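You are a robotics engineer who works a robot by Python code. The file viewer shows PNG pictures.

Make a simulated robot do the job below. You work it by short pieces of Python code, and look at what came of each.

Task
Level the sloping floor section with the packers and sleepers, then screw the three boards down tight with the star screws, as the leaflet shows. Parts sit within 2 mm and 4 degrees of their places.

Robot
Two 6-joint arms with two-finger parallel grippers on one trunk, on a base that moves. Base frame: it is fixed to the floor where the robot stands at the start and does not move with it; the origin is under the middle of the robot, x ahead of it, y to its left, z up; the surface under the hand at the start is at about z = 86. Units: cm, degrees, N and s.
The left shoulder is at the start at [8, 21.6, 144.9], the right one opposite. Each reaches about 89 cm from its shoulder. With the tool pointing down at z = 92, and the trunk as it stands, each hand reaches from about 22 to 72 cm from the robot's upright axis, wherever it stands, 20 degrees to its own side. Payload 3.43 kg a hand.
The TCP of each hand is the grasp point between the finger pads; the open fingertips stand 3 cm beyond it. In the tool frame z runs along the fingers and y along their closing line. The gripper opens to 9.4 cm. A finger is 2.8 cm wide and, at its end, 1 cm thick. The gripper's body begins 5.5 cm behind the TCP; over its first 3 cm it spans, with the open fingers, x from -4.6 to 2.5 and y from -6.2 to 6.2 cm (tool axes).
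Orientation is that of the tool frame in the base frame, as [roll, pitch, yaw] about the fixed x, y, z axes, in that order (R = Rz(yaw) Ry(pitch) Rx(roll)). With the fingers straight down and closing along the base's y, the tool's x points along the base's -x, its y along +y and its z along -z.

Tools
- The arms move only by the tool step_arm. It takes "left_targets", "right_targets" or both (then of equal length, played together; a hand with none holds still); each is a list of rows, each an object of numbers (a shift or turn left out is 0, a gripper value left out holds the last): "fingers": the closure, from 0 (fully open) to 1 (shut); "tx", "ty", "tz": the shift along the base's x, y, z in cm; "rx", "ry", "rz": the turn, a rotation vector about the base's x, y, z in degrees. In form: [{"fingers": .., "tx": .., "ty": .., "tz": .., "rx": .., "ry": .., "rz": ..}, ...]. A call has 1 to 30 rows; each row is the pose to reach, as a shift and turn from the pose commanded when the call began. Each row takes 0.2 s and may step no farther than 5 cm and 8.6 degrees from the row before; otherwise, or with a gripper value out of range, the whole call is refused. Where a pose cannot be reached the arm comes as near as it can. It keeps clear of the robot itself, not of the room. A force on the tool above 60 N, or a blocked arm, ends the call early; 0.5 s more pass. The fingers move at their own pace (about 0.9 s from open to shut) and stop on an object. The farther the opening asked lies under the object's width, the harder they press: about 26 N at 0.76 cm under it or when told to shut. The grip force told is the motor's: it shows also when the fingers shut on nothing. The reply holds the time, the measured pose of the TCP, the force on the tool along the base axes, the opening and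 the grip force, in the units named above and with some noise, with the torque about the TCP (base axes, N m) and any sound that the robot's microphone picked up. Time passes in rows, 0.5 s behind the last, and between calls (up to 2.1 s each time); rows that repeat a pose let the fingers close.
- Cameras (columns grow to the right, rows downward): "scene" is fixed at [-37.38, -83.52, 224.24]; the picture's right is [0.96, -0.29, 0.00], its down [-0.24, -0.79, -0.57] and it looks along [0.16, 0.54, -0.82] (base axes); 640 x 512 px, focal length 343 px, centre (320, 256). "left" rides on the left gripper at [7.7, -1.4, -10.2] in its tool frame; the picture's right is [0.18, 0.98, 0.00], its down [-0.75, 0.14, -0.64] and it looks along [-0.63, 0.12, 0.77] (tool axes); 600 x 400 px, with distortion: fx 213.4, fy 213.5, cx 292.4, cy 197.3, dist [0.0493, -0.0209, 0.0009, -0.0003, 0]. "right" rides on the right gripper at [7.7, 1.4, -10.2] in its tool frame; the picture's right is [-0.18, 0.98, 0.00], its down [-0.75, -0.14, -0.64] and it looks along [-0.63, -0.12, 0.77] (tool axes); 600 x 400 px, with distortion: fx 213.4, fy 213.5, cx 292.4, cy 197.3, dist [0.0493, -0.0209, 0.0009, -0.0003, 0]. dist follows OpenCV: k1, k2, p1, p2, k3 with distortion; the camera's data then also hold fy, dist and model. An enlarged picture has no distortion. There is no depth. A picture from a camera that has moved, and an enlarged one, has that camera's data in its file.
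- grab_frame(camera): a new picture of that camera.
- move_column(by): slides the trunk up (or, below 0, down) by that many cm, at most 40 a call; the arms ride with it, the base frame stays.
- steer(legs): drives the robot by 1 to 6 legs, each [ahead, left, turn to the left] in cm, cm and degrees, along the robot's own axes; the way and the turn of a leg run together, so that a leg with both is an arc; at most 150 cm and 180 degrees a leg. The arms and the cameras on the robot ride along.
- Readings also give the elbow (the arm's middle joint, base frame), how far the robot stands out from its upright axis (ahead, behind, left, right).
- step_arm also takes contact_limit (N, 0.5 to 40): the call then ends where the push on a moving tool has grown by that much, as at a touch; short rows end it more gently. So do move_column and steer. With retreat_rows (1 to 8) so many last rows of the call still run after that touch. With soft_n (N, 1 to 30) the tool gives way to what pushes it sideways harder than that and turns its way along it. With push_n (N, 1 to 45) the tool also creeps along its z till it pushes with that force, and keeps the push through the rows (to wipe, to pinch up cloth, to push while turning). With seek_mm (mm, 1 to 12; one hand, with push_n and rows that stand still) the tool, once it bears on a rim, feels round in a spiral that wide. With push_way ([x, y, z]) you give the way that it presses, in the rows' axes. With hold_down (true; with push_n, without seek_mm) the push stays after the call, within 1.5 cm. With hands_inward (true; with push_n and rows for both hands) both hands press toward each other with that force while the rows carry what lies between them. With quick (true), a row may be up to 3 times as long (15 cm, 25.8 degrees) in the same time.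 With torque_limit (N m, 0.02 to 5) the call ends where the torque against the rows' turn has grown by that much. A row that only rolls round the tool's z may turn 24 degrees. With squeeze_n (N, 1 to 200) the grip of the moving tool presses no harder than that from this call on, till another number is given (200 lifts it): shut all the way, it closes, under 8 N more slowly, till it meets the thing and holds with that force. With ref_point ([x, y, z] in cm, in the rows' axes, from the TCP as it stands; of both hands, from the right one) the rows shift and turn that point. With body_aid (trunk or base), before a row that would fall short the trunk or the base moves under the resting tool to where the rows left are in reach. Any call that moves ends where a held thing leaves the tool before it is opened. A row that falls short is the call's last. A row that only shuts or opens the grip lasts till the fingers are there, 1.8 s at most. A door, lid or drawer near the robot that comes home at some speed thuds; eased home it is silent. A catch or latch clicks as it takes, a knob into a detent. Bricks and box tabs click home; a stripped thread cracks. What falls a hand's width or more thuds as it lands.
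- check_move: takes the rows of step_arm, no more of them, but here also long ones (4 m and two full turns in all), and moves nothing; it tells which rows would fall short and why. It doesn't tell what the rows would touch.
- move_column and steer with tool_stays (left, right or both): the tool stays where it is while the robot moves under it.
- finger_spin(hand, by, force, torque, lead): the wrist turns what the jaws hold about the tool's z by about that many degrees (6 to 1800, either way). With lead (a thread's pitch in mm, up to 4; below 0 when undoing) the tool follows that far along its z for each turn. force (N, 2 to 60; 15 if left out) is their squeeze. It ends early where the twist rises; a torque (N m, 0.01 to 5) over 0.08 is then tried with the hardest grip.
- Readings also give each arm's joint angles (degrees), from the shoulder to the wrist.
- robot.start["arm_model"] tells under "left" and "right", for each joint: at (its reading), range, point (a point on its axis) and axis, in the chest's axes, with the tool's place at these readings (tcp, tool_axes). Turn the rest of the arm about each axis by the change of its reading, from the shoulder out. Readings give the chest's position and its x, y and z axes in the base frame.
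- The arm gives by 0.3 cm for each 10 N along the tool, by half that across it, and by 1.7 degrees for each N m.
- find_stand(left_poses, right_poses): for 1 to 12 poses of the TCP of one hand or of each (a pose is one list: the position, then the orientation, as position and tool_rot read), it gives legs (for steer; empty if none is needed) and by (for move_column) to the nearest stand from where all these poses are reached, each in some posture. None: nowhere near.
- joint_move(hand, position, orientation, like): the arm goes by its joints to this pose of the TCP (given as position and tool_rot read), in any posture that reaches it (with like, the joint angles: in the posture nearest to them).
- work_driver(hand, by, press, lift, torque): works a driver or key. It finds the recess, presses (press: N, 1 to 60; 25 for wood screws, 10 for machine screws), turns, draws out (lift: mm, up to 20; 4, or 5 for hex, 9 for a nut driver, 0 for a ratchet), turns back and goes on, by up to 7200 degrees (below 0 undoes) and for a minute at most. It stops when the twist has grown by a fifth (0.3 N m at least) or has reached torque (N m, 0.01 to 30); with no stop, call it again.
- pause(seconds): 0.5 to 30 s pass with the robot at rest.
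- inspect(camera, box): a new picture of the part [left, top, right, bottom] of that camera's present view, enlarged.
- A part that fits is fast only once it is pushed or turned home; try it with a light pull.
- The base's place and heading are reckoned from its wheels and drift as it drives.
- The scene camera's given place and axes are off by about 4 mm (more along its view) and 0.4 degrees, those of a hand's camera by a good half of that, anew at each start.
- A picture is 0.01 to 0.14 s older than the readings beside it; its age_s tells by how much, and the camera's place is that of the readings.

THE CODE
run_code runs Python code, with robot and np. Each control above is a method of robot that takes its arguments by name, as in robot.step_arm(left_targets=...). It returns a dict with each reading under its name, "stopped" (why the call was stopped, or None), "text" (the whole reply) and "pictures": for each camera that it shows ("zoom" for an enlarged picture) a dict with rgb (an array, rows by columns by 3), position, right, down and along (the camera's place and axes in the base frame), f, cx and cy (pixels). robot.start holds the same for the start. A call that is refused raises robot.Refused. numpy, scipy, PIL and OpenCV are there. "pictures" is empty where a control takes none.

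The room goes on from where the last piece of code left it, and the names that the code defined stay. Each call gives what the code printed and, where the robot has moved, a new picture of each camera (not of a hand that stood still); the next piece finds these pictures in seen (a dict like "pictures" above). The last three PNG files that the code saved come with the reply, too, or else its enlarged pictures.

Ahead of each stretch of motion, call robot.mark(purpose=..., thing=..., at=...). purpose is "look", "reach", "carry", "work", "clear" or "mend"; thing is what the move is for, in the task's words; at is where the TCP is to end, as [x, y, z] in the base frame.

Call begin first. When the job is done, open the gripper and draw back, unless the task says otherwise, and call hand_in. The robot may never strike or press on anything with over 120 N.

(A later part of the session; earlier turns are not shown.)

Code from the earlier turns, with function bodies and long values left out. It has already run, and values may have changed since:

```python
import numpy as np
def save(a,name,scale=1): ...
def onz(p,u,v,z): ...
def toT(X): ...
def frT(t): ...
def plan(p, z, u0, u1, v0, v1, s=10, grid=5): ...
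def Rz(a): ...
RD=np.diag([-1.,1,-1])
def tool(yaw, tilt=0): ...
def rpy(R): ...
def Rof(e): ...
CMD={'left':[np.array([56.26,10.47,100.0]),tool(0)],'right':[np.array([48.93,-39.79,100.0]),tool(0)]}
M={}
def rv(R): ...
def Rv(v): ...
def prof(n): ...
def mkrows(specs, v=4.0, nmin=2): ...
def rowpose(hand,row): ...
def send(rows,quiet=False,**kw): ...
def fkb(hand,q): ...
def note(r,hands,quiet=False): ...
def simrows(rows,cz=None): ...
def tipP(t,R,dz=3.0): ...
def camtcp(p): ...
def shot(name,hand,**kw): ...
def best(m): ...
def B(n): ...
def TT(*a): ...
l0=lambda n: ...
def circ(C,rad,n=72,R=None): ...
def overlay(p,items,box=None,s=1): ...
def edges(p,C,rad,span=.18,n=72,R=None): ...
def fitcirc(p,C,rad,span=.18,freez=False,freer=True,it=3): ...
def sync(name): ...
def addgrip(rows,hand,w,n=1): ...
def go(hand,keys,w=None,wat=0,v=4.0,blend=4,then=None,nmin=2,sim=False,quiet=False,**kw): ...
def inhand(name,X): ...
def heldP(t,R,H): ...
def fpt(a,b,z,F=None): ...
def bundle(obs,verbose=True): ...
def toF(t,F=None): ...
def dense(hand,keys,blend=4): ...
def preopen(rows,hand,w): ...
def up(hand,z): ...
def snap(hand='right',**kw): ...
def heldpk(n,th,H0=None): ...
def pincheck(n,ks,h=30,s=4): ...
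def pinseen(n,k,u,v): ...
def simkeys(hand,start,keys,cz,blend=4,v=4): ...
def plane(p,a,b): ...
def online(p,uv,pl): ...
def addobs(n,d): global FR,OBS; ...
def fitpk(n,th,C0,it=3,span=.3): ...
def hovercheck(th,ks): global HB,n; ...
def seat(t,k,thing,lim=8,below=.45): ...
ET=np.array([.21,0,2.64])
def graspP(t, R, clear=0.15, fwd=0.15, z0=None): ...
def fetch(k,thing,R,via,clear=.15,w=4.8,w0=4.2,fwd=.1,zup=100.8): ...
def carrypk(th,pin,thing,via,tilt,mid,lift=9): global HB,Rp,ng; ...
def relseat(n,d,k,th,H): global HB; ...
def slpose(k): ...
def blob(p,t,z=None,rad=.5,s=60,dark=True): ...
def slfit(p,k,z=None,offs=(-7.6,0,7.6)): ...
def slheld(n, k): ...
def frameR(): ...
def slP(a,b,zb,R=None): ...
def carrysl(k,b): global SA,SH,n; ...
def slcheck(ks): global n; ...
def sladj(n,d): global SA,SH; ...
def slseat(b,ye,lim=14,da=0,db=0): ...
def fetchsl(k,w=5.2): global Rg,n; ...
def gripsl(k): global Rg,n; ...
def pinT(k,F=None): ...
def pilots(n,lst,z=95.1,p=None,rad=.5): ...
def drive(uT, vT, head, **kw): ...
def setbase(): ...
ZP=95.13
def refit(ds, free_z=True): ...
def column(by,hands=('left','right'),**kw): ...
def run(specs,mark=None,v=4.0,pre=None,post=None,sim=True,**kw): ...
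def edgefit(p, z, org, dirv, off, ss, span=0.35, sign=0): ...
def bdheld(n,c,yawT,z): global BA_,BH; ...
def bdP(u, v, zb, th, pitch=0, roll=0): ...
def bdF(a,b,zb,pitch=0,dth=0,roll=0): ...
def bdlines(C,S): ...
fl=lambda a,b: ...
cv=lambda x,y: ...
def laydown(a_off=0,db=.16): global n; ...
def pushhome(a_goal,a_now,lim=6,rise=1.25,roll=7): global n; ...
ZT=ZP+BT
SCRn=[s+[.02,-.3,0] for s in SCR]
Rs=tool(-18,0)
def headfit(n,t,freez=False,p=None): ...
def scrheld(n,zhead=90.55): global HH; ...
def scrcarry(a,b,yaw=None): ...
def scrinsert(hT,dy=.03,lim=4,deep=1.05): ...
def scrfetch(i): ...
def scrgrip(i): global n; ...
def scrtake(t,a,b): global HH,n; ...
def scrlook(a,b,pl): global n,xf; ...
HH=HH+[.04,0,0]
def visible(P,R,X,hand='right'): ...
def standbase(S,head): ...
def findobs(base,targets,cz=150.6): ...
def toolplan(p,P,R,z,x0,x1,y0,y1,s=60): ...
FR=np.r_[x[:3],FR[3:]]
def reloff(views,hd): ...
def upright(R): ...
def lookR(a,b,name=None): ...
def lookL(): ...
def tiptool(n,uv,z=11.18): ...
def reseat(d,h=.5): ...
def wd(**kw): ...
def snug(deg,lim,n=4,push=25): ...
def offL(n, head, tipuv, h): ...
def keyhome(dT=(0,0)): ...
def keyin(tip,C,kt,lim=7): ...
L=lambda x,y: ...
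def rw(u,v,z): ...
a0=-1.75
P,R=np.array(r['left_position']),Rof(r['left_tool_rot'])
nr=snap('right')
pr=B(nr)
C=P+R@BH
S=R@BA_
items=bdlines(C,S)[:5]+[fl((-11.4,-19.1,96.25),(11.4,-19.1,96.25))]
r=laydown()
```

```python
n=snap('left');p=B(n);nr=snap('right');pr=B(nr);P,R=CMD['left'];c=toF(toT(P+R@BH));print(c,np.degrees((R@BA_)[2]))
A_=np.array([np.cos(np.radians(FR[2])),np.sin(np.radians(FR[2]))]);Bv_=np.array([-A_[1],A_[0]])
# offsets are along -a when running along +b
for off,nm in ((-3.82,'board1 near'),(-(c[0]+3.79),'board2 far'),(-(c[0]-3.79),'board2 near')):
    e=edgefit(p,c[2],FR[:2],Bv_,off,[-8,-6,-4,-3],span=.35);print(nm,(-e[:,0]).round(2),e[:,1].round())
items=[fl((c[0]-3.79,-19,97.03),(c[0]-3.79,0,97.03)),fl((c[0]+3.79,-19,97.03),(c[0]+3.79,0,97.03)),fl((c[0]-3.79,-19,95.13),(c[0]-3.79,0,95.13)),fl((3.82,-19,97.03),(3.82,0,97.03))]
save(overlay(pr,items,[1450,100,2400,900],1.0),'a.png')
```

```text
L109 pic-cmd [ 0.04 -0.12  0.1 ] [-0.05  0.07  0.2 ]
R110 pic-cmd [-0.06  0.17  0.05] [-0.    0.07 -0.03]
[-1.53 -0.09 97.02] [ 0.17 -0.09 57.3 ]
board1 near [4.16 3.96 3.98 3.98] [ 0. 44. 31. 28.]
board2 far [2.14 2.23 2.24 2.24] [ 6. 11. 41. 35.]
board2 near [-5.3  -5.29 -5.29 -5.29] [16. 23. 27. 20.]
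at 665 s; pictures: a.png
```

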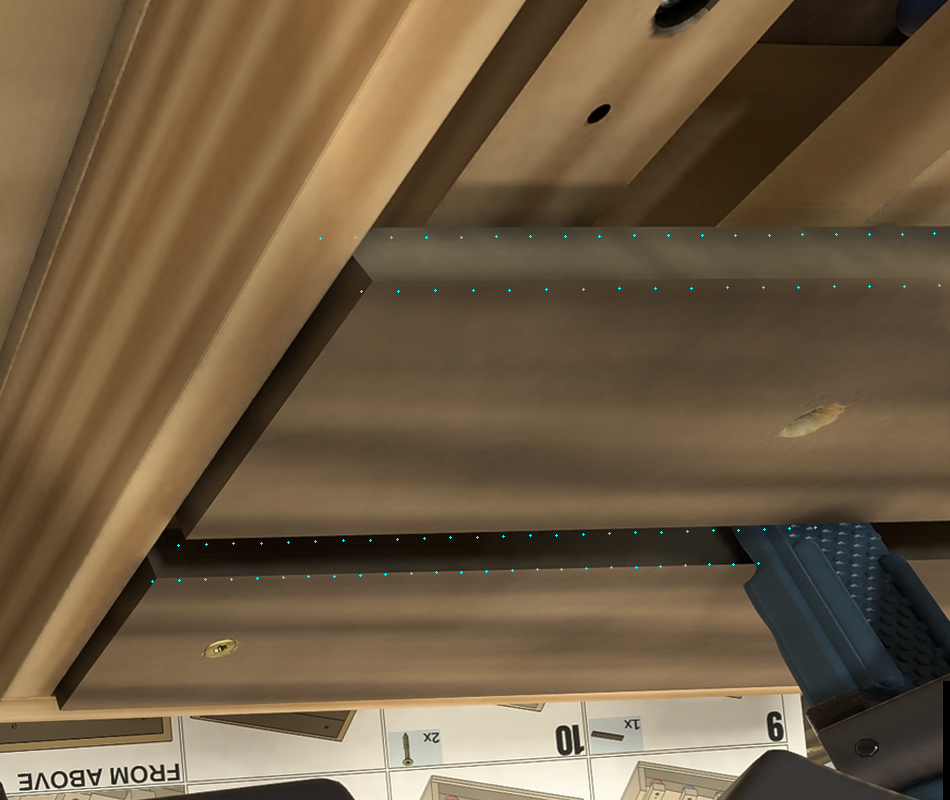

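```python
def pushhome2(gap,w=8.05,lim=7,rise=1.6,roll=9):
    P,R=CMD['left'];A=frameR()[:,0];Bv=frameR()[:,1]
    tipm=P+R@ET;Rr=Rv(-roll*Bv)@R
    k=lambda da,dz,Rk:(tipm+da*A+[0,0,dz]-Rk@ET,Rk)
    print('near/far tip z',[(k(0,rise,Rr)[0]+Rr@np.array([1.57,y,2.64]))[2].round(2) for y in (w/2,-w/2)],'y.A',Rr[:,1]@A)
    d=gap+w/2-3.79+.45
    keys=[k(0,rise*.6,Rv(-roll*.3*Bv)@R),k(0,rise,Rr),k(d,rise,Rr)]
    rows=mkrows({'left':dict(keys=keys,blend=.2)},v=.6);preopen(rows,'left',w);rows['left_targets'].insert(1,dict(tx=0));simrows(rows)
    robot.mark(purpose='work',thing='board',at=keys[-1][0].tolist())
    r=send(rows,contact_limit=lim);P2,R2=np.array(r['left_position']),Rof(r['left_tool_rot'])
    print('near finger inner at',toF(toT(P2+R2@np.array([1.57,w/2,2.64]))));save(np.zeros((8,8,3)),'a.png');return r
r=pushhome2(1.74)
n=snap('left');p=B(n);save(p['rgb'][0:1100:2,0:2400:2],'a.png')
```

```text
near/far tip z [np.float64(96.15), np.float64(97.42)] y.A -0.987504430882134
left 17 rows; margin 13.0 err 0.00 minJ4 76 elbow z 117 end q [-32.  19.   0.  81. -17. -97. 111.] elbowT [ 28.18  31.47 117.47]
CMD reset left
left cmdT [59.73 22.82 99.5 ] meas-cmd [0. 0. 0.] [0. 0. 0.] fk-cmd [ 0.26 -0.12  0.1 ] [-0.09 -0.04 -0.01] 
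   F [-3.1, 1.0, 1.1] M [0.01, 0.12, 0.0] w 8.09 gf 1.8 q [-31.7, 19.0, 0.0, 80.7, -17.5, -97.7, 110.8]
t 669.7 stopped stopped in row 17 (left hand): the force on the tool changed by as much as was asked; the commanded pose now lies on the row's line, as far along as the tool got chest [12.82, 12.59, 150.49] ["stopped in row 17 (left hand): the force on the tool changed by as much as was asked; the commanded pose now lies on the row's line, as far along as the tool got"]
near finger inner at [-3.64 -1.03 95.99]
L111 pic-cmd [ 0.05 -0.11  0.11] [-0.19  0.02  0.07]
at 670 s; pictures: scene, left, a.png
```

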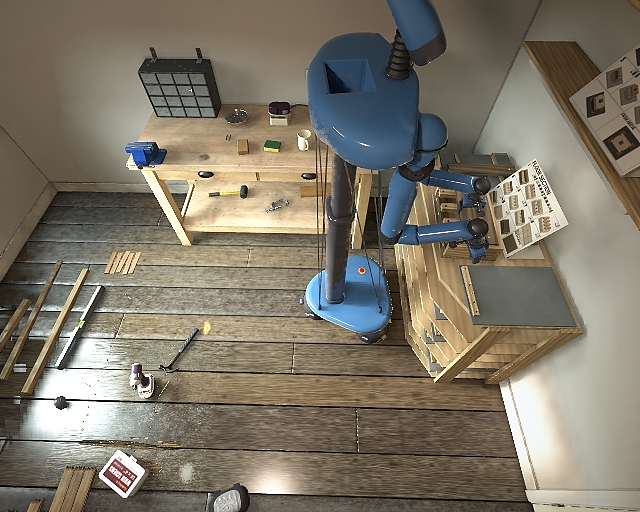

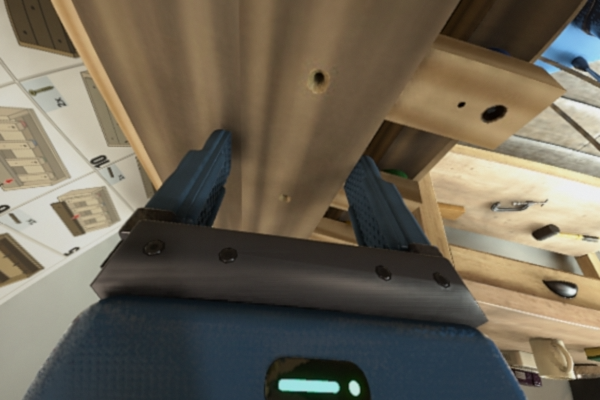

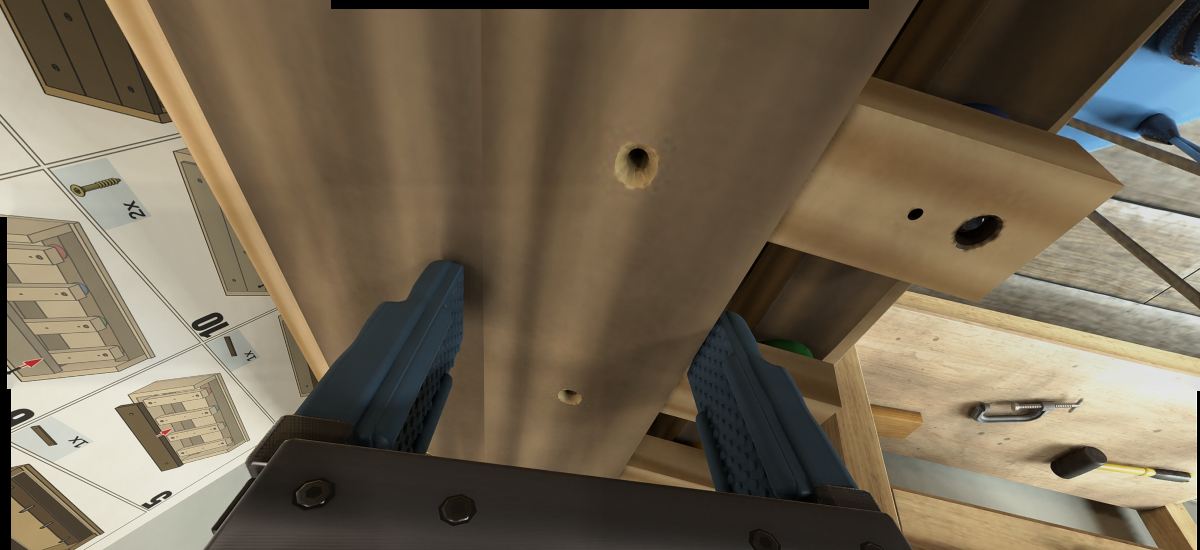

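```python
d=pilots(n,[(-7.6,-5)],ZP);
for uv in ((1272,330),(1139,793)):
    C0=onz(p,*uv,ZT);C,rad,e=fitcirc(p,C0,.5,span=.1);print(toF(toT(C0)),toF(toT(C)),rad,e)
nr=snap('right');pr=B(nr);d=pilots(nr,[(-7.6,-15),(-7.6,-5)],ZP)
save(np.hstack([overlay(p,[circ(frT(fpt(0,-5,ZT)),.5,16)],[1212,270,1332,390],4),overlay(pr,[circ(frT(fpt(0,-5,ZT)),.5,16)],[2180,500,2300,620],4)]),'a.png')
save(plan(pr,ZT,45,75,0,25,s=28,grid=0),'b.png')
```

```text
-7.6 -5 [-7.42 -5.13 95.13] dia 0.34
[ 0.2  -5.21 97.03] [ 0.21 -5.19 97.03] 0.5097481200598365 0.007154037861581697
[ 0.25  4.75 97.03] [ 0.25  4.79 97.03] 0.5102694526201105 0.008694667297061028
R112 pic-cmd [-0.26 -0.02 -0.1 ] [ 0.05 -0.01 -0.13]
-7.6 -15 [ -7.71 -15.07  95.13] dia 0.34
-7.6 -5 not seen
at 670 s; pictures: a.png, b.png
```

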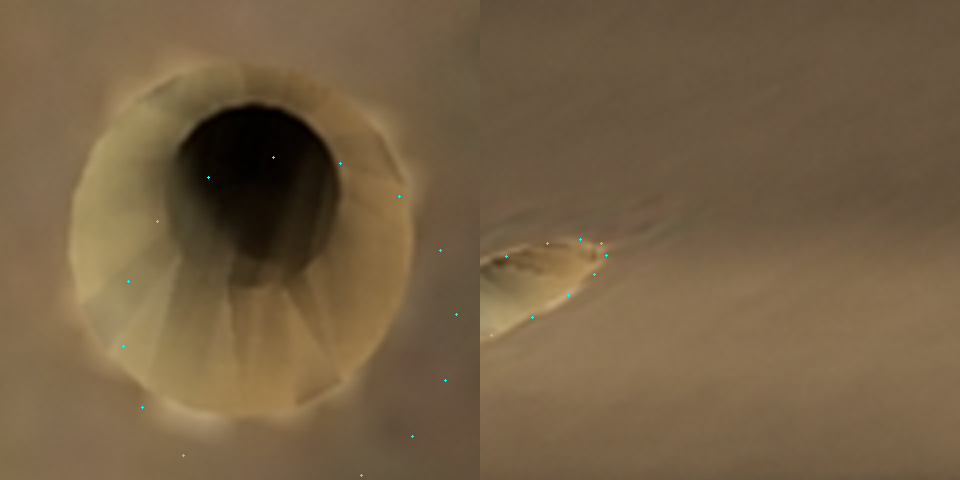

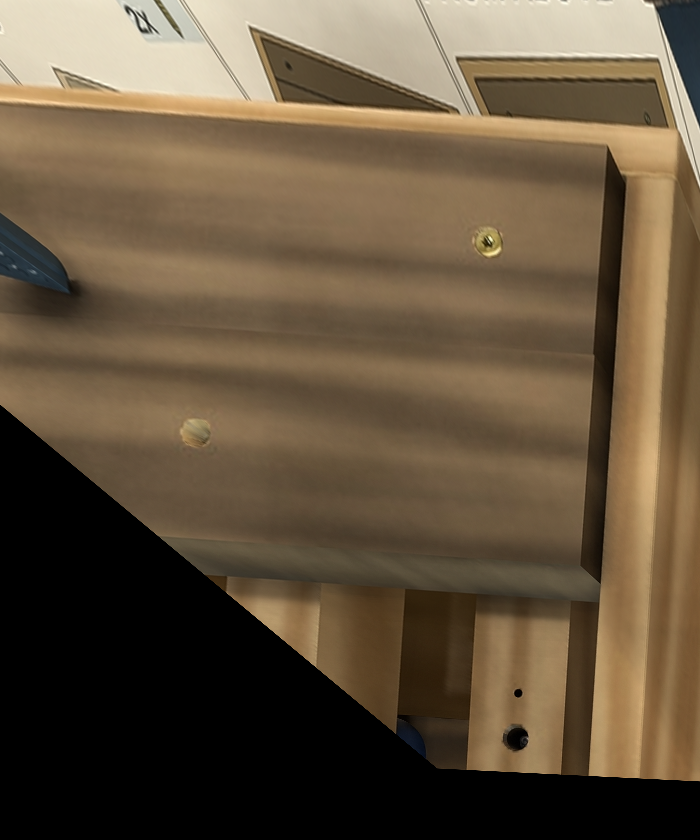

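```python
P,R=CMD['left'];A=frameR()[:,0];Rk=tool(-21.5,0);Pk=frT([51.96,73.25,98.1])
kl=[(P-.5*A+[0,0,.3],R,.5),(P-.6*A+[0,0,4.5],R),(frT([61,42,108]),tool(25,10)),(frT([62,60,109]),tool(-15,7)),(frT([55.5,72,108.5]),tool(-21.5,2)),(Pk+[0,0,7.2],Rk,.7)]
i=3;Ps=frT(np.r_[SCRn[i][:2],90.55-.85])-Rs@ET;print(SCRn[i],rpy(Rs))
kr=[(Ps+[0,0,6.5],Rs),(Ps+[0,0,2.6],Rs,.6)]
robot.mark(purpose='reach',thing='star key and star screw',at=Pk.tolist())
r=run({'left':dict(keys=kl,blend=[.3,2,6,5,2],w=3.8,wat=.25),'right':dict(keys=kr,blend=[2.5])})
n=snap('left');p=B(n);save(toolplan(p,*CMD['left'],CMD['left'][0][2]-100.0,-6,6,-4,4),'a.png')
```

```text
[ 55.51 -13.67  90.49] [180.   0. 162.]
left 21 rows; margin 5.7 err 0.00 minJ4 80 elbow z 117 end q [  37.   27.    0.   80.   -0. -107.  -47.] elbowT [ 28.97  51.79 120.05]
right 21 rows; margin 10.5 err 0.00 minJ4 94 elbow z 114 end q [ 19.   4.   0.  94.   0. -98. -14.] elbowT [ 24.65  -6.18 114.59]
left cmdT [ 51.96  73.25 105.3 ] meas-cmd [ 0.05 -0.02  0.09] [-0.89  0.46  0.  ] fk-cmd [ 0.18 -0.03  0.18] [-0.69  0.33  0.04] 
   F [0.4, -0.8, -0.4] M [0.03, -0.01, -0.01] w 3.79 gf 0.1 q [37.3, 28.1, 0.0, 78.8, 0.5, -107.5, -46.4]
right cmdT [ 55.72 -13.67  94.94] meas-cmd [-0.04 -0.03 -0.1 ] [-0.1   0.03  0.2 ] fk-cmd [ 0.14 -0.08 -0.01] [-0.15 -0.04  0.18] 
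   F [0.3, -0.2, 0.3] M [0.0, -0.03, -0.03] w 2.2 gf 0.0 q [19.3, 4.0, 0.0, 94.1, -0.1, -98.0, -13.7]
t 674.2 stopped None chest [12.9, 12.66, 150.55] []
L113 pic-cmd [-0.05  0.03  0.07] [-0.77  0.51  0.12]
at 674 s; pictures: scene, right, left, a.png
```

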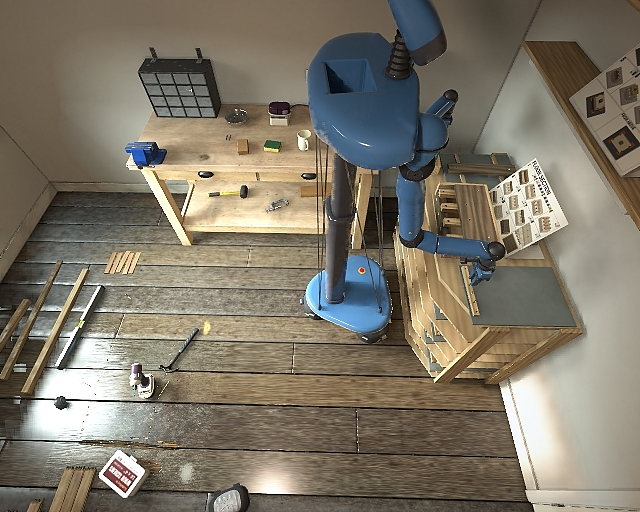

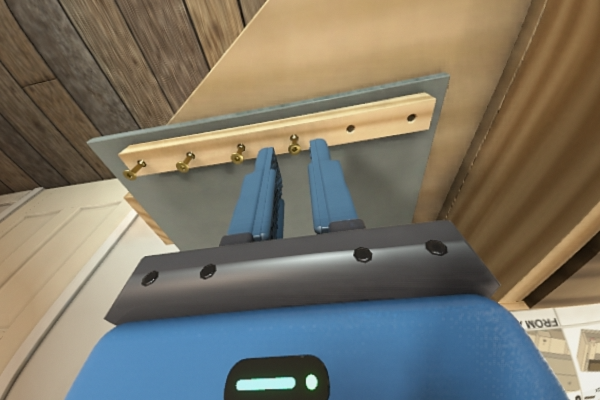

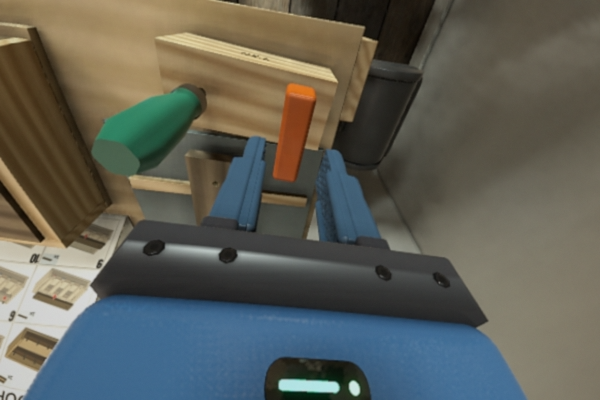

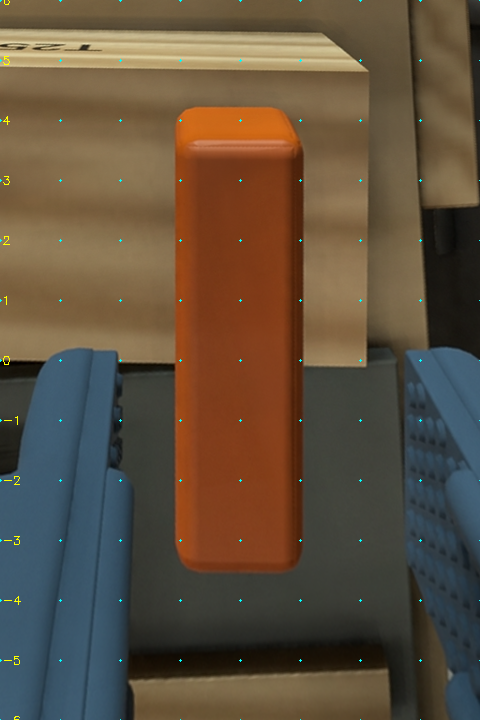

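```python
P,R=CMD['left'];bc=P+R@np.array([.05,-.02,P[2]-100.0]);print('bar',toT(bc))
i=3;nr=snap('right',cols=(0,1,2));C,rad,e=headfit(nr,np.r_[SCRn[i][:2],90.55]);print(toT(C),SCRn[i],'r %.3f'%rad,e)
save(overlay(B(nr),[circ(C,rad,20)],[1000,480,1360,720],1.5),'a.png')
```

```text
bar [ 51.98  73.17 100.  ]
R114 pic-cmd [-0.01  0.12  0.01] [-0.1  -0.    0.04]
[ 55.6  -13.66  90.55] [ 55.51 -13.67  90.49] r 0.478 0.0038752482640755917
at 674 s; pictures: a.png
```

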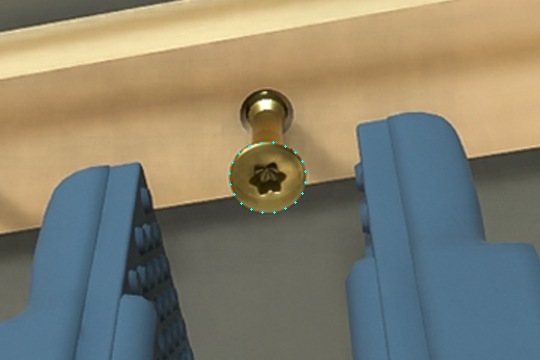

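```python
for j in range(i): SCRn[j]=SCRn[j]+(toT(C)-SCRn[i])*[.7,.7,0]
Rr=CMD['right'][1];Ps=np.r_[C[:2],90.55-.85]-Rr@ET-[.05,0,0];tS=toT(C)
Pk=np.r_[bc[:2],98.05]+frT([.03,.02,0])
rows=mkrows({'left':dict(keys=[(Pk+[0,0,4.5],Rk),(Pk,Rk)],blend=1),'right':dict(keys=[(Ps,Rr)])},v=1.6)
rows['left_targets'].append(dict(rows['left_targets'][-1],fingers=1.0));rows['right_targets'].append(dict(rows['right_targets'][-1],fingers=1.0))
r=send(rows)
n=snap('left',cols=(1,2));save(B(n)['rgb'][300:1000,900:1500],'a.png')
```

```text
left cmdT [52.01 73.19 98.05] meas-cmd [-0.04  0.11 -0.01] [0.26 0.11 0.2 ] fk-cmd [ 0.04  0.   -0.06] [0.18 0.3  0.11] 
   F [0.2, -0.4, 0.3] M [0.04, -0.02, -0.01] w 2.57 gf 26.1 q [37.0, 26.7, 0.0, 67.6, -0.3, -94.5, -46.2]
right cmdT [ 55.76 -13.67  92.34] meas-cmd [-0.02  0.14 -0.16] [0.03 0.04 0.05] fk-cmd [ 0.12 -0.09 -0.02] [-0.03 -0.03  0.04] 
   F [0.8, 0.1, 0.3] M [0.0, -0.01, 0.02] w 0.79 gf 25.7 q [19.3, 4.1, 0.0, 89.3, -0.1, -93.3, -13.7]
t 676.7 stopped None chest [12.9, 12.64, 150.55] []
L115 pic-cmd [ 0.11  0.09 -0.19] [0.25 0.28 0.16]
at 677 s; pictures: scene, right, left, a.png
```

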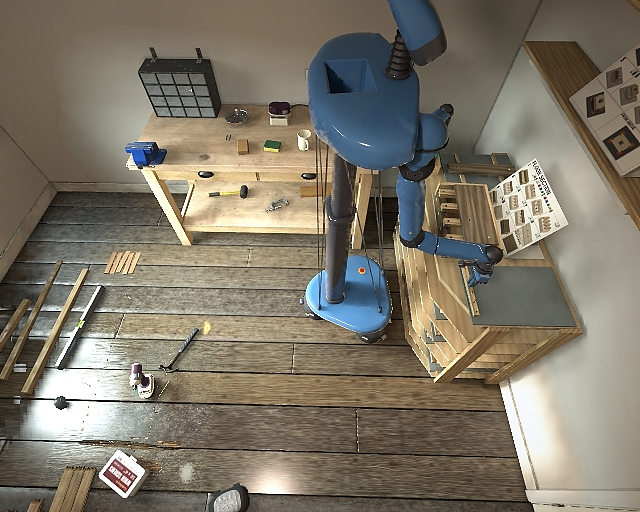

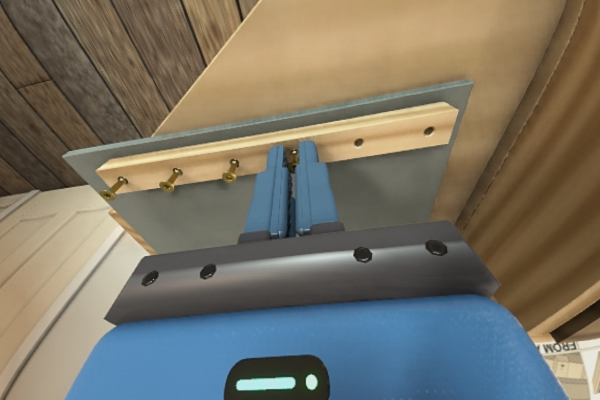

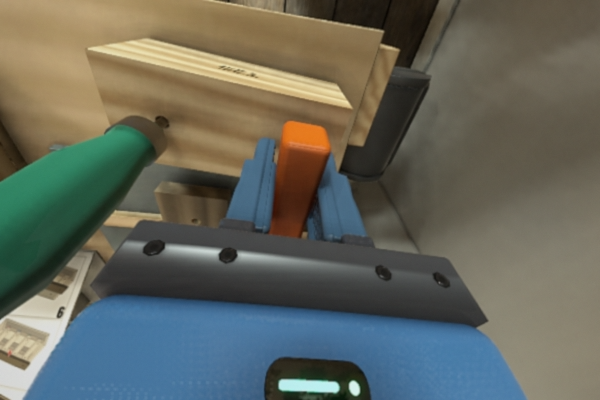

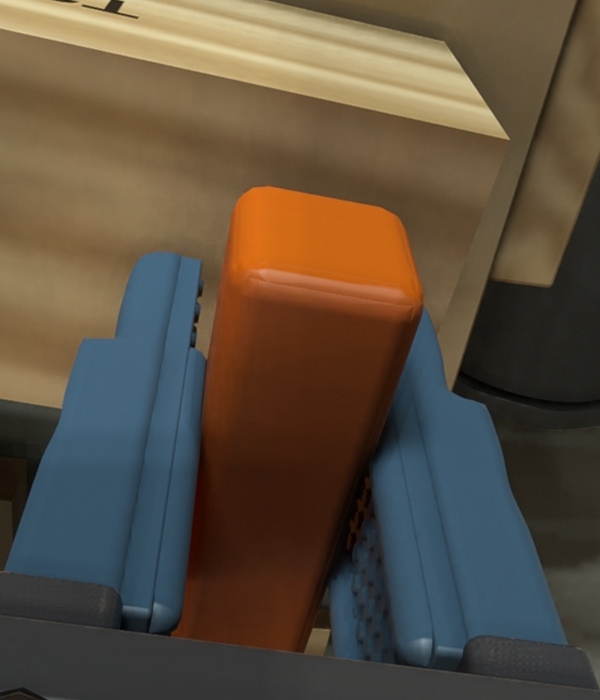

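```python
KG=[CMD['left'][0].copy(),CMD['left'][1].copy()];KT=np.array([.0,-.05,10.97])
def scrkeys(t,a,b):
    global HH
    nr=snap('right',cols=(1,2));P,R=best(M[nr]);HH=R.T@(frT([t[0],t[1],90.55])-P);HH[1]=-.02;print('HH',HH)
    Re=tool(FR[2]-18,0)@tool(0,0).T@Rz(-rpy(R@RD)[2])@R;t=fpt(a,b,0)
    Pe=frT([t[0],t[1],ZT+4.4])-Re@HH;Rm=Rv(-8*Re[:,1])@Re;tt=toT(P)
    keys=[(P+[0,0,3],R,.35),(P+[0,0,10.5],Rv(-4*R[:,1])@R,.9),(frT([max(tt[0],t[0]-6),0 if t[1]>12 else -2,104.2]),Rm)]+([(frT([t[0]-1,t[1]-6,104]),Rm)] if t[1]>15 else [])+[(Pe,Re)]
    return dict(keys=keys,blend=[1,3,4,3][:len(keys)-1]),Pe
sr,Pe=scrkeys(tS,0,5)
P,R=CMD['left']
kl=[(P+[0,0,7.6],R,.45),(frT([56,72,109.5]),tool(-21.5,3)),(frT([62,60,111]),tool(-20,8)),(frT([63,51,111]),tool(-18,12))]
r=run({'left':dict(keys=kl,blend=[.6,2,4]),'right':sr},('carry','star screw and star key',Pe))
hT=scrlook(0,5,[(-7.6,5),(-7.6,-5),(-7.6,15)])
```

```text
R116 pic-cmd [0.01 0.09 0.03] [ 0.03 -0.05 -0.05]
HH [ 0.21 -0.02  1.75]
left 17 rows; margin 4.4 err 0.00 minJ4 68 elbow z 118 end q [  10.   22.    0.   98.    3. -109.  -15.] elbowT [ 30.6   42.86 118.24]
right 17 rows; margin 6.9 err 0.00 minJ4 72 elbow z 114 end q [ -32.   30.    0.   72.   -0. -102.   42.] elbowT [ 35.32   8.35 120.84]
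left cmdT [ 63.  51. 111.] meas-cmd [-0.07 -0.07  0.09] [-0.22 -0.03 -0.34] fk-cmd [-0.01 -0.24  0.08] [-0.09 -0.13 -0.32] 
   F [-1.0, -0.3, -0.8] M [0.03, -0.01, 0.0] w 2.57 gf 25.8 q [10.1, 21.8, 0.0, 98.6, 3.6, -108.7, -14.7]
right cmdT [ 60.34  28.03 103.18] meas-cmd [-0.08  0.1   0.09] [ 0.2   0.21 -0.31] fk-cmd [0.01 0.   0.  ] [ 0.17  0.14 -0.4 ] 
   F [0.8, -0.8, 1.0] M [0.01, 0.01, 0.01] w 0.79 gf 26.0 q [-32.4, 29.7, 0.0, 72.0, 0.1, -101.8, 42.1]
t 680.5 stopped None chest [12.91, 12.65, 150.54] []
R117 pic-cmd [-0.06  0.22  0.03] [ 0.24  0.11 -0.44]
-7.6 5 [-7.46  5.06 95.13] dia 0.35
-7.6 -5 [-7.54 -4.92 95.13] dia 0.34
-7.6 15 not seen
refit [59.93 23.03 -3.9  -0.02] res [-0.  -0.3  0.   0.4]
head [ -0.21   5.07 101.46]
at 680 s; pictures: scene, right, left, a.png
```

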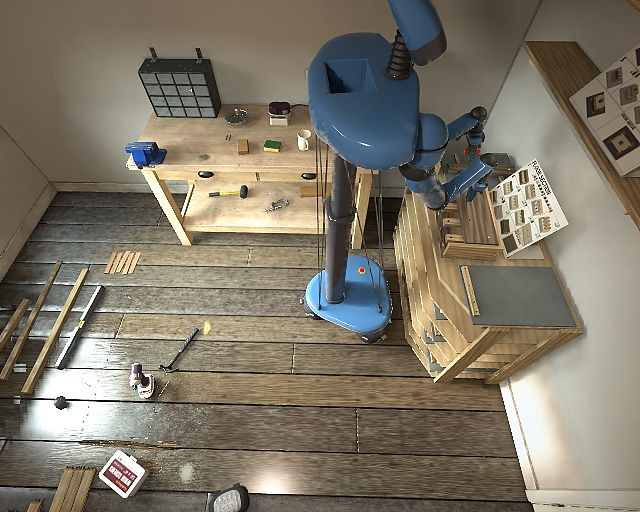

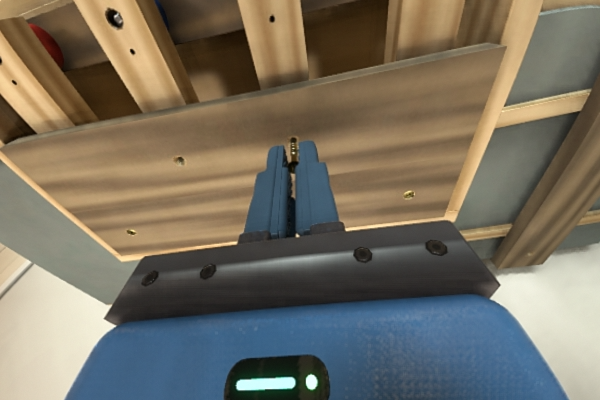

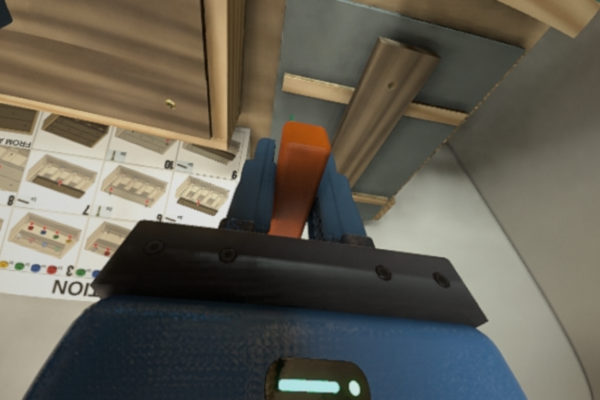

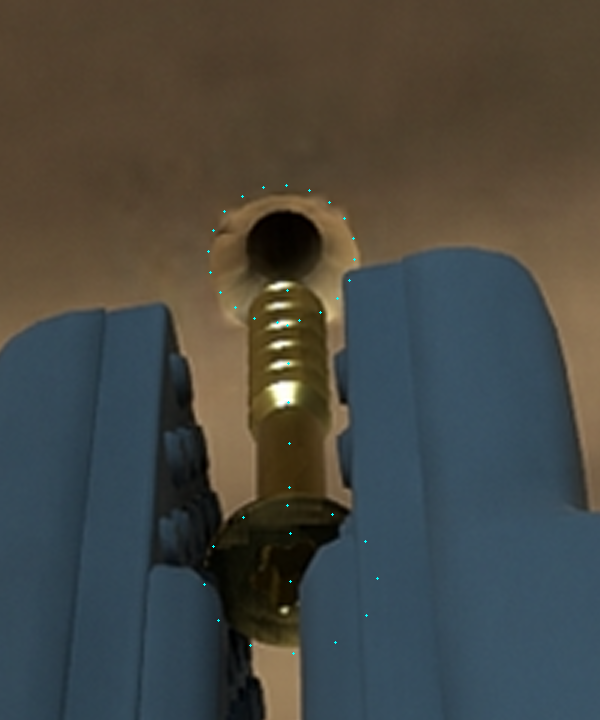

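```python
hT=hT+[.06,0,0];r=scrinsert(hT,deep=1.0)
nr=snap('right',cols=(1,2));save(overlay(B(nr),[circ(frT(hT),.5,20)],[1060,500,1300,760],3),'a.png')
```

```text
CMD reset right
t 682.7 stopped stopped in row 9 (right hand): the force on the tool changed by as much as was asked; the commanded pose now lies on the row's line, as far along as the tool got chest [12.93, 12.64, 150.54] ["stopped in row 9 (right hand): the force on the tool changed by as much as was asked; the commanded pose now lies on the row's line, as far along as the tool got"]
F [-0.2, 0.5, -0.2] w 0.79 head over board 2.51
R118 pic-cmd [0.   0.05 0.11] [-0.13 -0.12 -0.1 ]
at 683 s; pictures: scene, right, a.png
```

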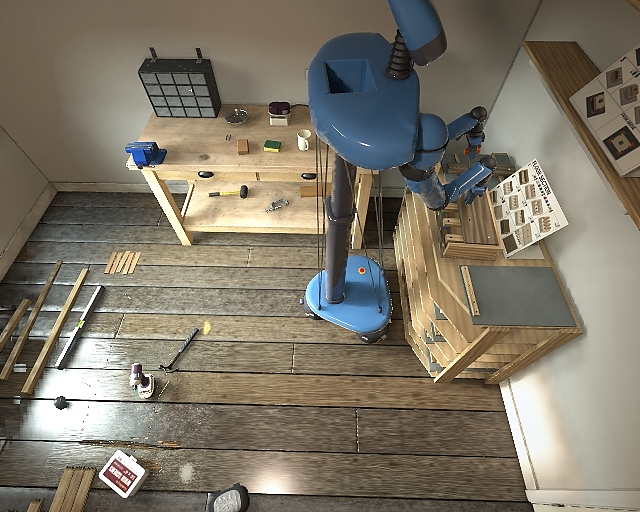

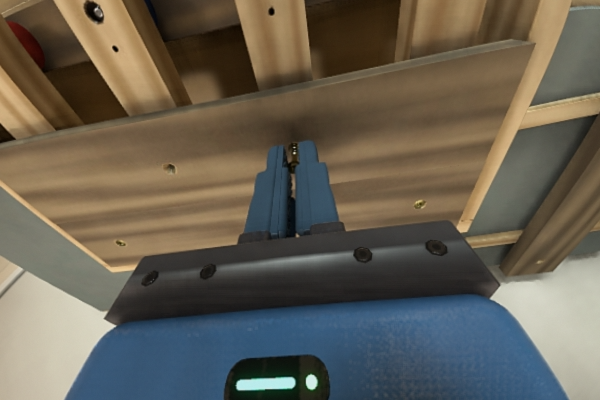

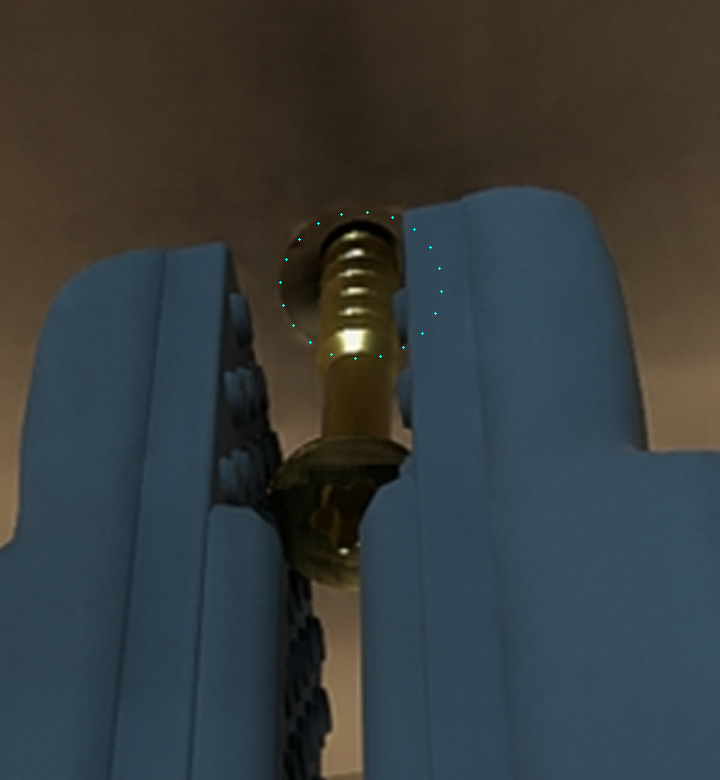

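```python
P,R=CMD['right'];A=frameR()[:,0];hz=(P+R@HH)[2]-ZT
r=go('right',[(P-.06*A+[0,0,-.05],R,.3),(P-.06*A+[0,0,1.0-hz],R)],v=.3,blend=.02,contact_limit=5,quiet=True)
print('F',r['right_ft_force'],'w',r['right_grip_width'],'head over board %.2f'%((np.array(r['right_position'])+R@HH)[2]-ZT))
nr=snap('right',cols=(1,2));save(overlay(B(nr),[circ(frT(hT),.5,20)],[1060,500,1300,760],3),'a.png')
```

```text
CMD reset right
t 684.8 stopped stopped in row 8 (right hand): the force on the tool changed by as much as was asked; the commanded pose now lies on the row's line, as far along as the tool got chest [12.93, 12.65, 150.54] ["stopped in row 8 (right hand): the force on the tool changed by as much as was asked; the commanded pose now lies on the row's line, as far along as the tool got"]
F [-0.9, -1.4, -0.6] w 0.79 head over board 1.41
R119 pic-cmd [-0.15 -0.04  0.06] [ 0.01 -0.09 -0.13]
at 685 s; pictures: scene, right, a.png
```

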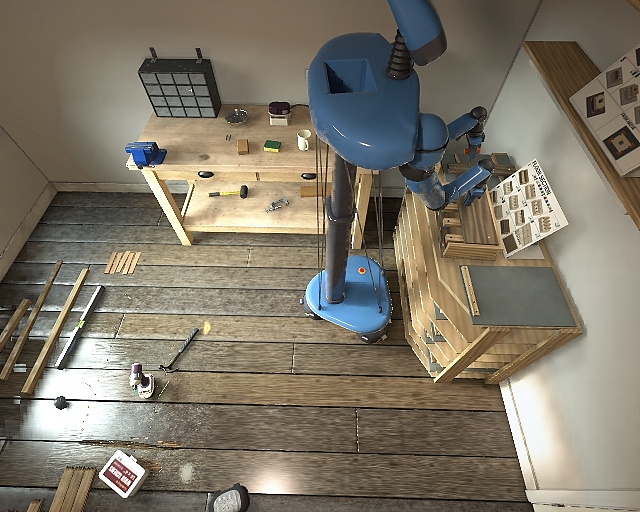

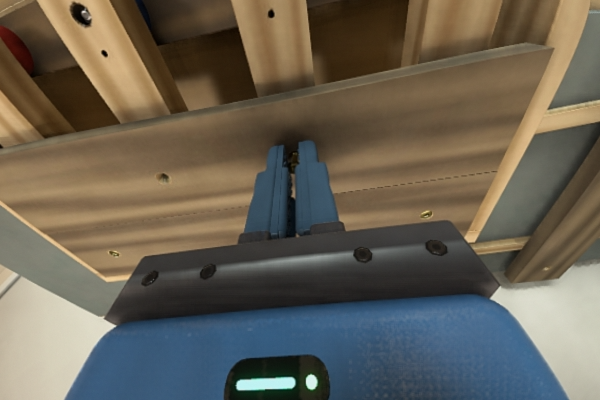

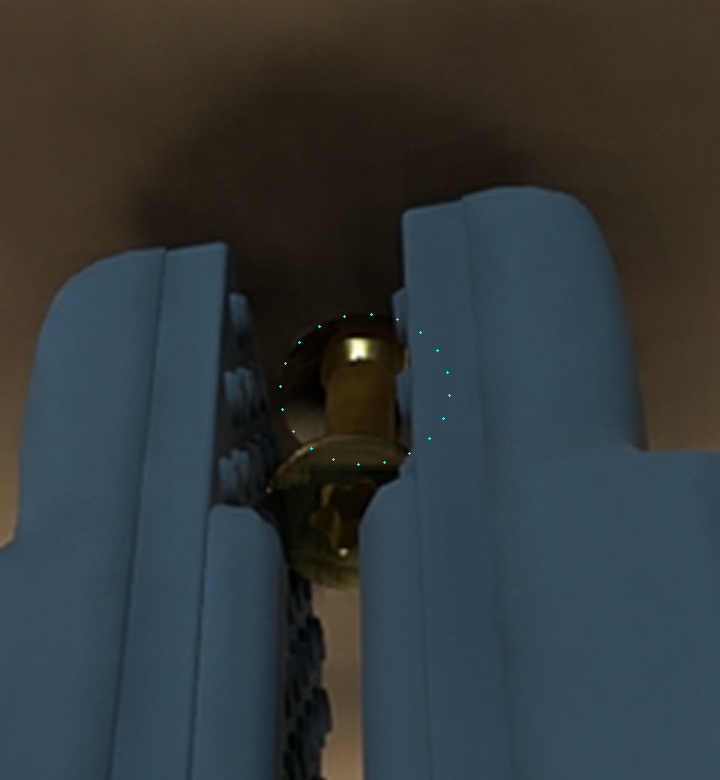

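```python
nr=snap('right');p=B(nr);d=pilots(nr,[(-7.6,5),(-7.6,-5)],ZP);xf=refit([(p,d)]);F=np.r_[xf[:3],FR[3:]]
C,rad,e=fitcirc(p,frT(fpt(0,-5,ZT,F)),.5,span=.15);print('hole R',toF(toT(C),F),rad,e)
for nm in ('R117','R118'):
    q=B(nm)
    try:
        d=pilots(nm,[(-7.6,5),(-7.6,-5)],ZP);x2=refit([(q,d)]);F2=np.r_[x2[:3],FR[3:]];C,rad,e=fitcirc(q,frT(fpt(0,-5,ZT,F2)),.5,span=.15);print(nm,'hole R',toF(toT(C),F2),rad,e)
    except Exception as ex: print(ex)
save(plan(p,ZT,55,70,2,44,s=30,grid=0),'a.png');save(plan(B('R117'),ZT,55,70,2,44,s=30,grid=0),'b.png')
```

```text
R120 pic-cmd [-0.13  0.09  0.01] [ 0.01  0.01 -0.05]
-7.6 5 [-7.54  5.15 95.13] dia 0.36
-7.6 -5 [-7.54 -4.88 95.13] dia 0.34
refit [59.9  23.18 -3.5   0.04] res [-0.1  0.   0.1 -0. ]
hole R [ 0.06 -5.19 97.03] 0.514429108099736 0.01409831484203933
-7.6 5 [-7.46  5.06 95.13] dia 0.35
-7.6 -5 [-7.54 -4.92 95.13] dia 0.34
refit [59.93 23.03 -3.9  -0.02] res [-0.  -0.3  0.   0.4]
R117 hole R [ 0.07 -5.03 97.03] 0.5184500748959214 0.018849802576742715
-7.6 5 [-7.76  5.14 95.13] dia 0.44
-7.6 -5 not seen
refit [59.83 23.03 -3.49  0.  ] res []
R118 hole R [ 0.09 -5.   97.03] 0.514822963492842 0.014293507203757695
at 685 s; pictures: a.png, b.png
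```

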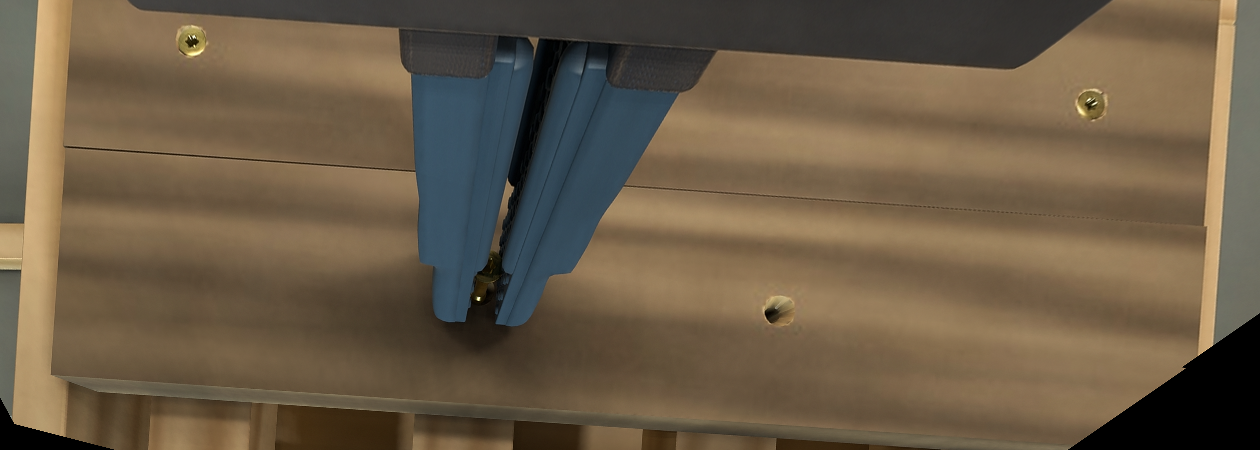

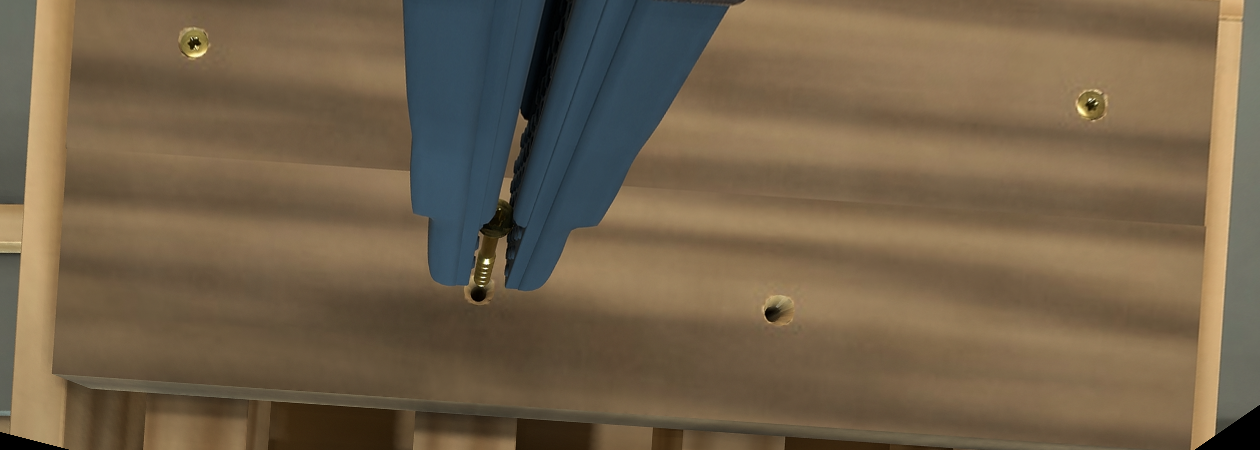

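```python
P,R=CMD['right'];Bv=frameR()[:,1];P1=P+.05*A+.11*Bv
r=go('right',[(P1+[0,0,.03],R,.3),(P1+[0,0,-.5],R)],v=.2,blend=.02,contact_limit=5,quiet=True)
print('F',r['right_ft_force'],'w',r['right_grip_width'],'head over board %.2f'%((np.array(r['right_position'])+R@HH)[2]-ZT))
nr=snap('right');p=B(nr);save(plan(p,ZT,55,70,2,44,s=30,grid=0),'a.png');save(overlay(B(nr),[circ(frT(hT),.5,20)],[1060,500,1300,760],3),'b.png')
```

```text
t 686.4 stopped None chest [12.87, 12.64, 150.55] []
F [-0.6, -0.6, 2.1] w 0.79 head over board 1.15
R121 pic-cmd [-0.03  0.16  0.15] [-0.01  0.01 -0.03]
at 686 s; pictures: scene, a.png, b.png
```

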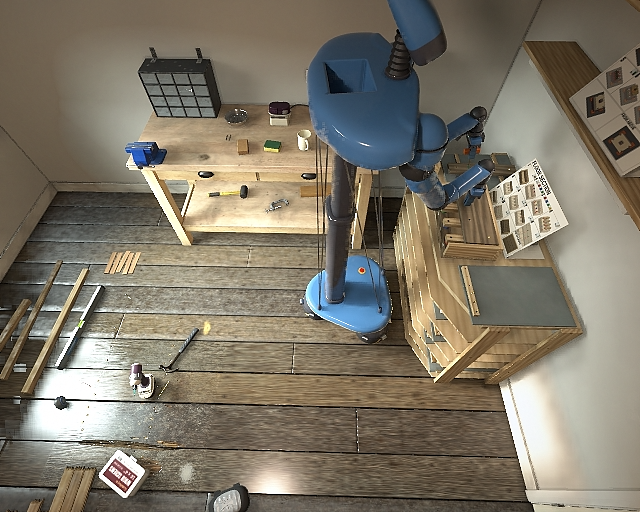

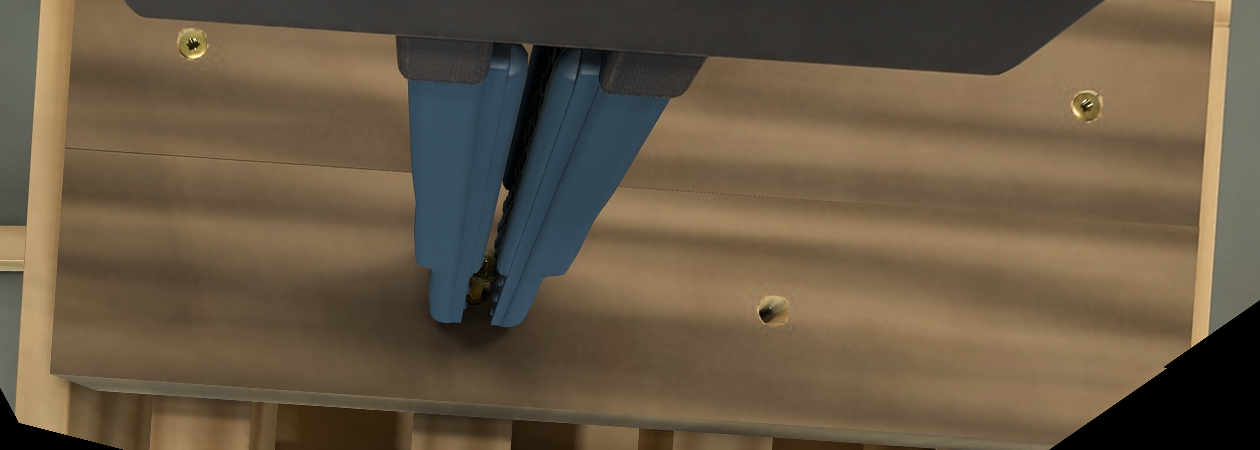

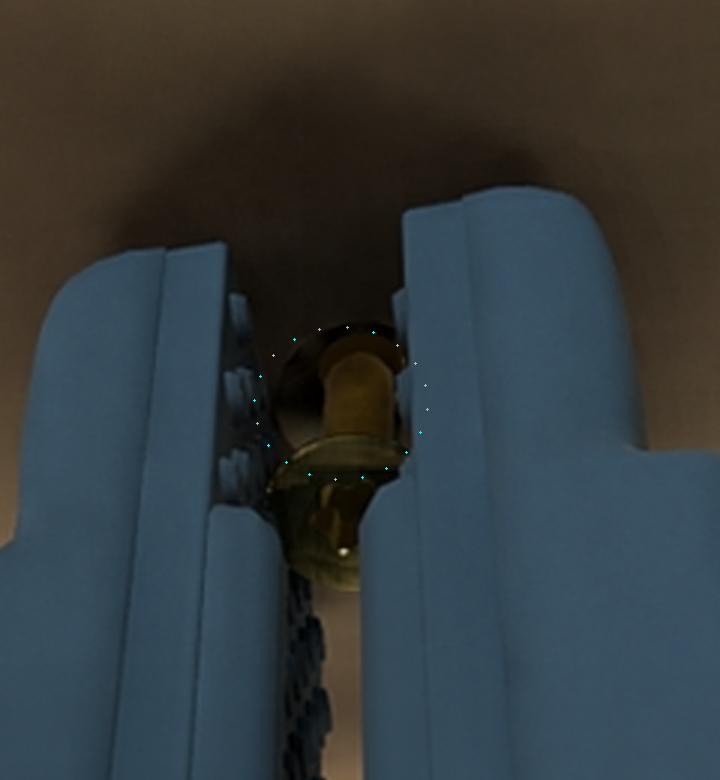

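```python
r=scrfetch(2)
i=2;nr=snap('right',cols=(0,1,2));C,rad,e=headfit(nr,np.r_[SCRn[i][:2],90.55]);print(toT(C),SCRn[i],'r %.3f'%rad,e)
save(overlay(B(nr),[circ(C,rad,20)],[1000,480,1360,720],1.5),'a.png')
```

```text
right 18 rows; margin 9.1 err 0.00 minJ4 66 elbow z 114 end q [ 26.   6.   0.  92.   0. -98. -20.] elbowT [ 25.71  -7.27 114.84]
right cmdT [ 55.79 -18.11  94.94] meas-cmd [ 0.07  0.12 -0.24] [0.13 0.06 0.5 ] fk-cmd [ 0.02 -0.08 -0.09] [0.05 0.07 0.29] 
   F [0.8, -0.6, 0.0] M [-0.03, 0.0, -0.04] w 2.22 gf 0.0 q [25.7, 6.1, 0.0, 91.4, 0.0, -97.6, -20.2]
t 690.9 stopped None chest [12.9, 12.61, 150.54] []
R122 pic-cmd [-0.15  0.23 -0.13] [0.09 0.04 0.27]
[ 55.54 -17.95  90.55] [ 55.58 -18.11  90.47] r 0.476 0.003887214616406162
at 691 s; pictures: scene, right, a.png
```

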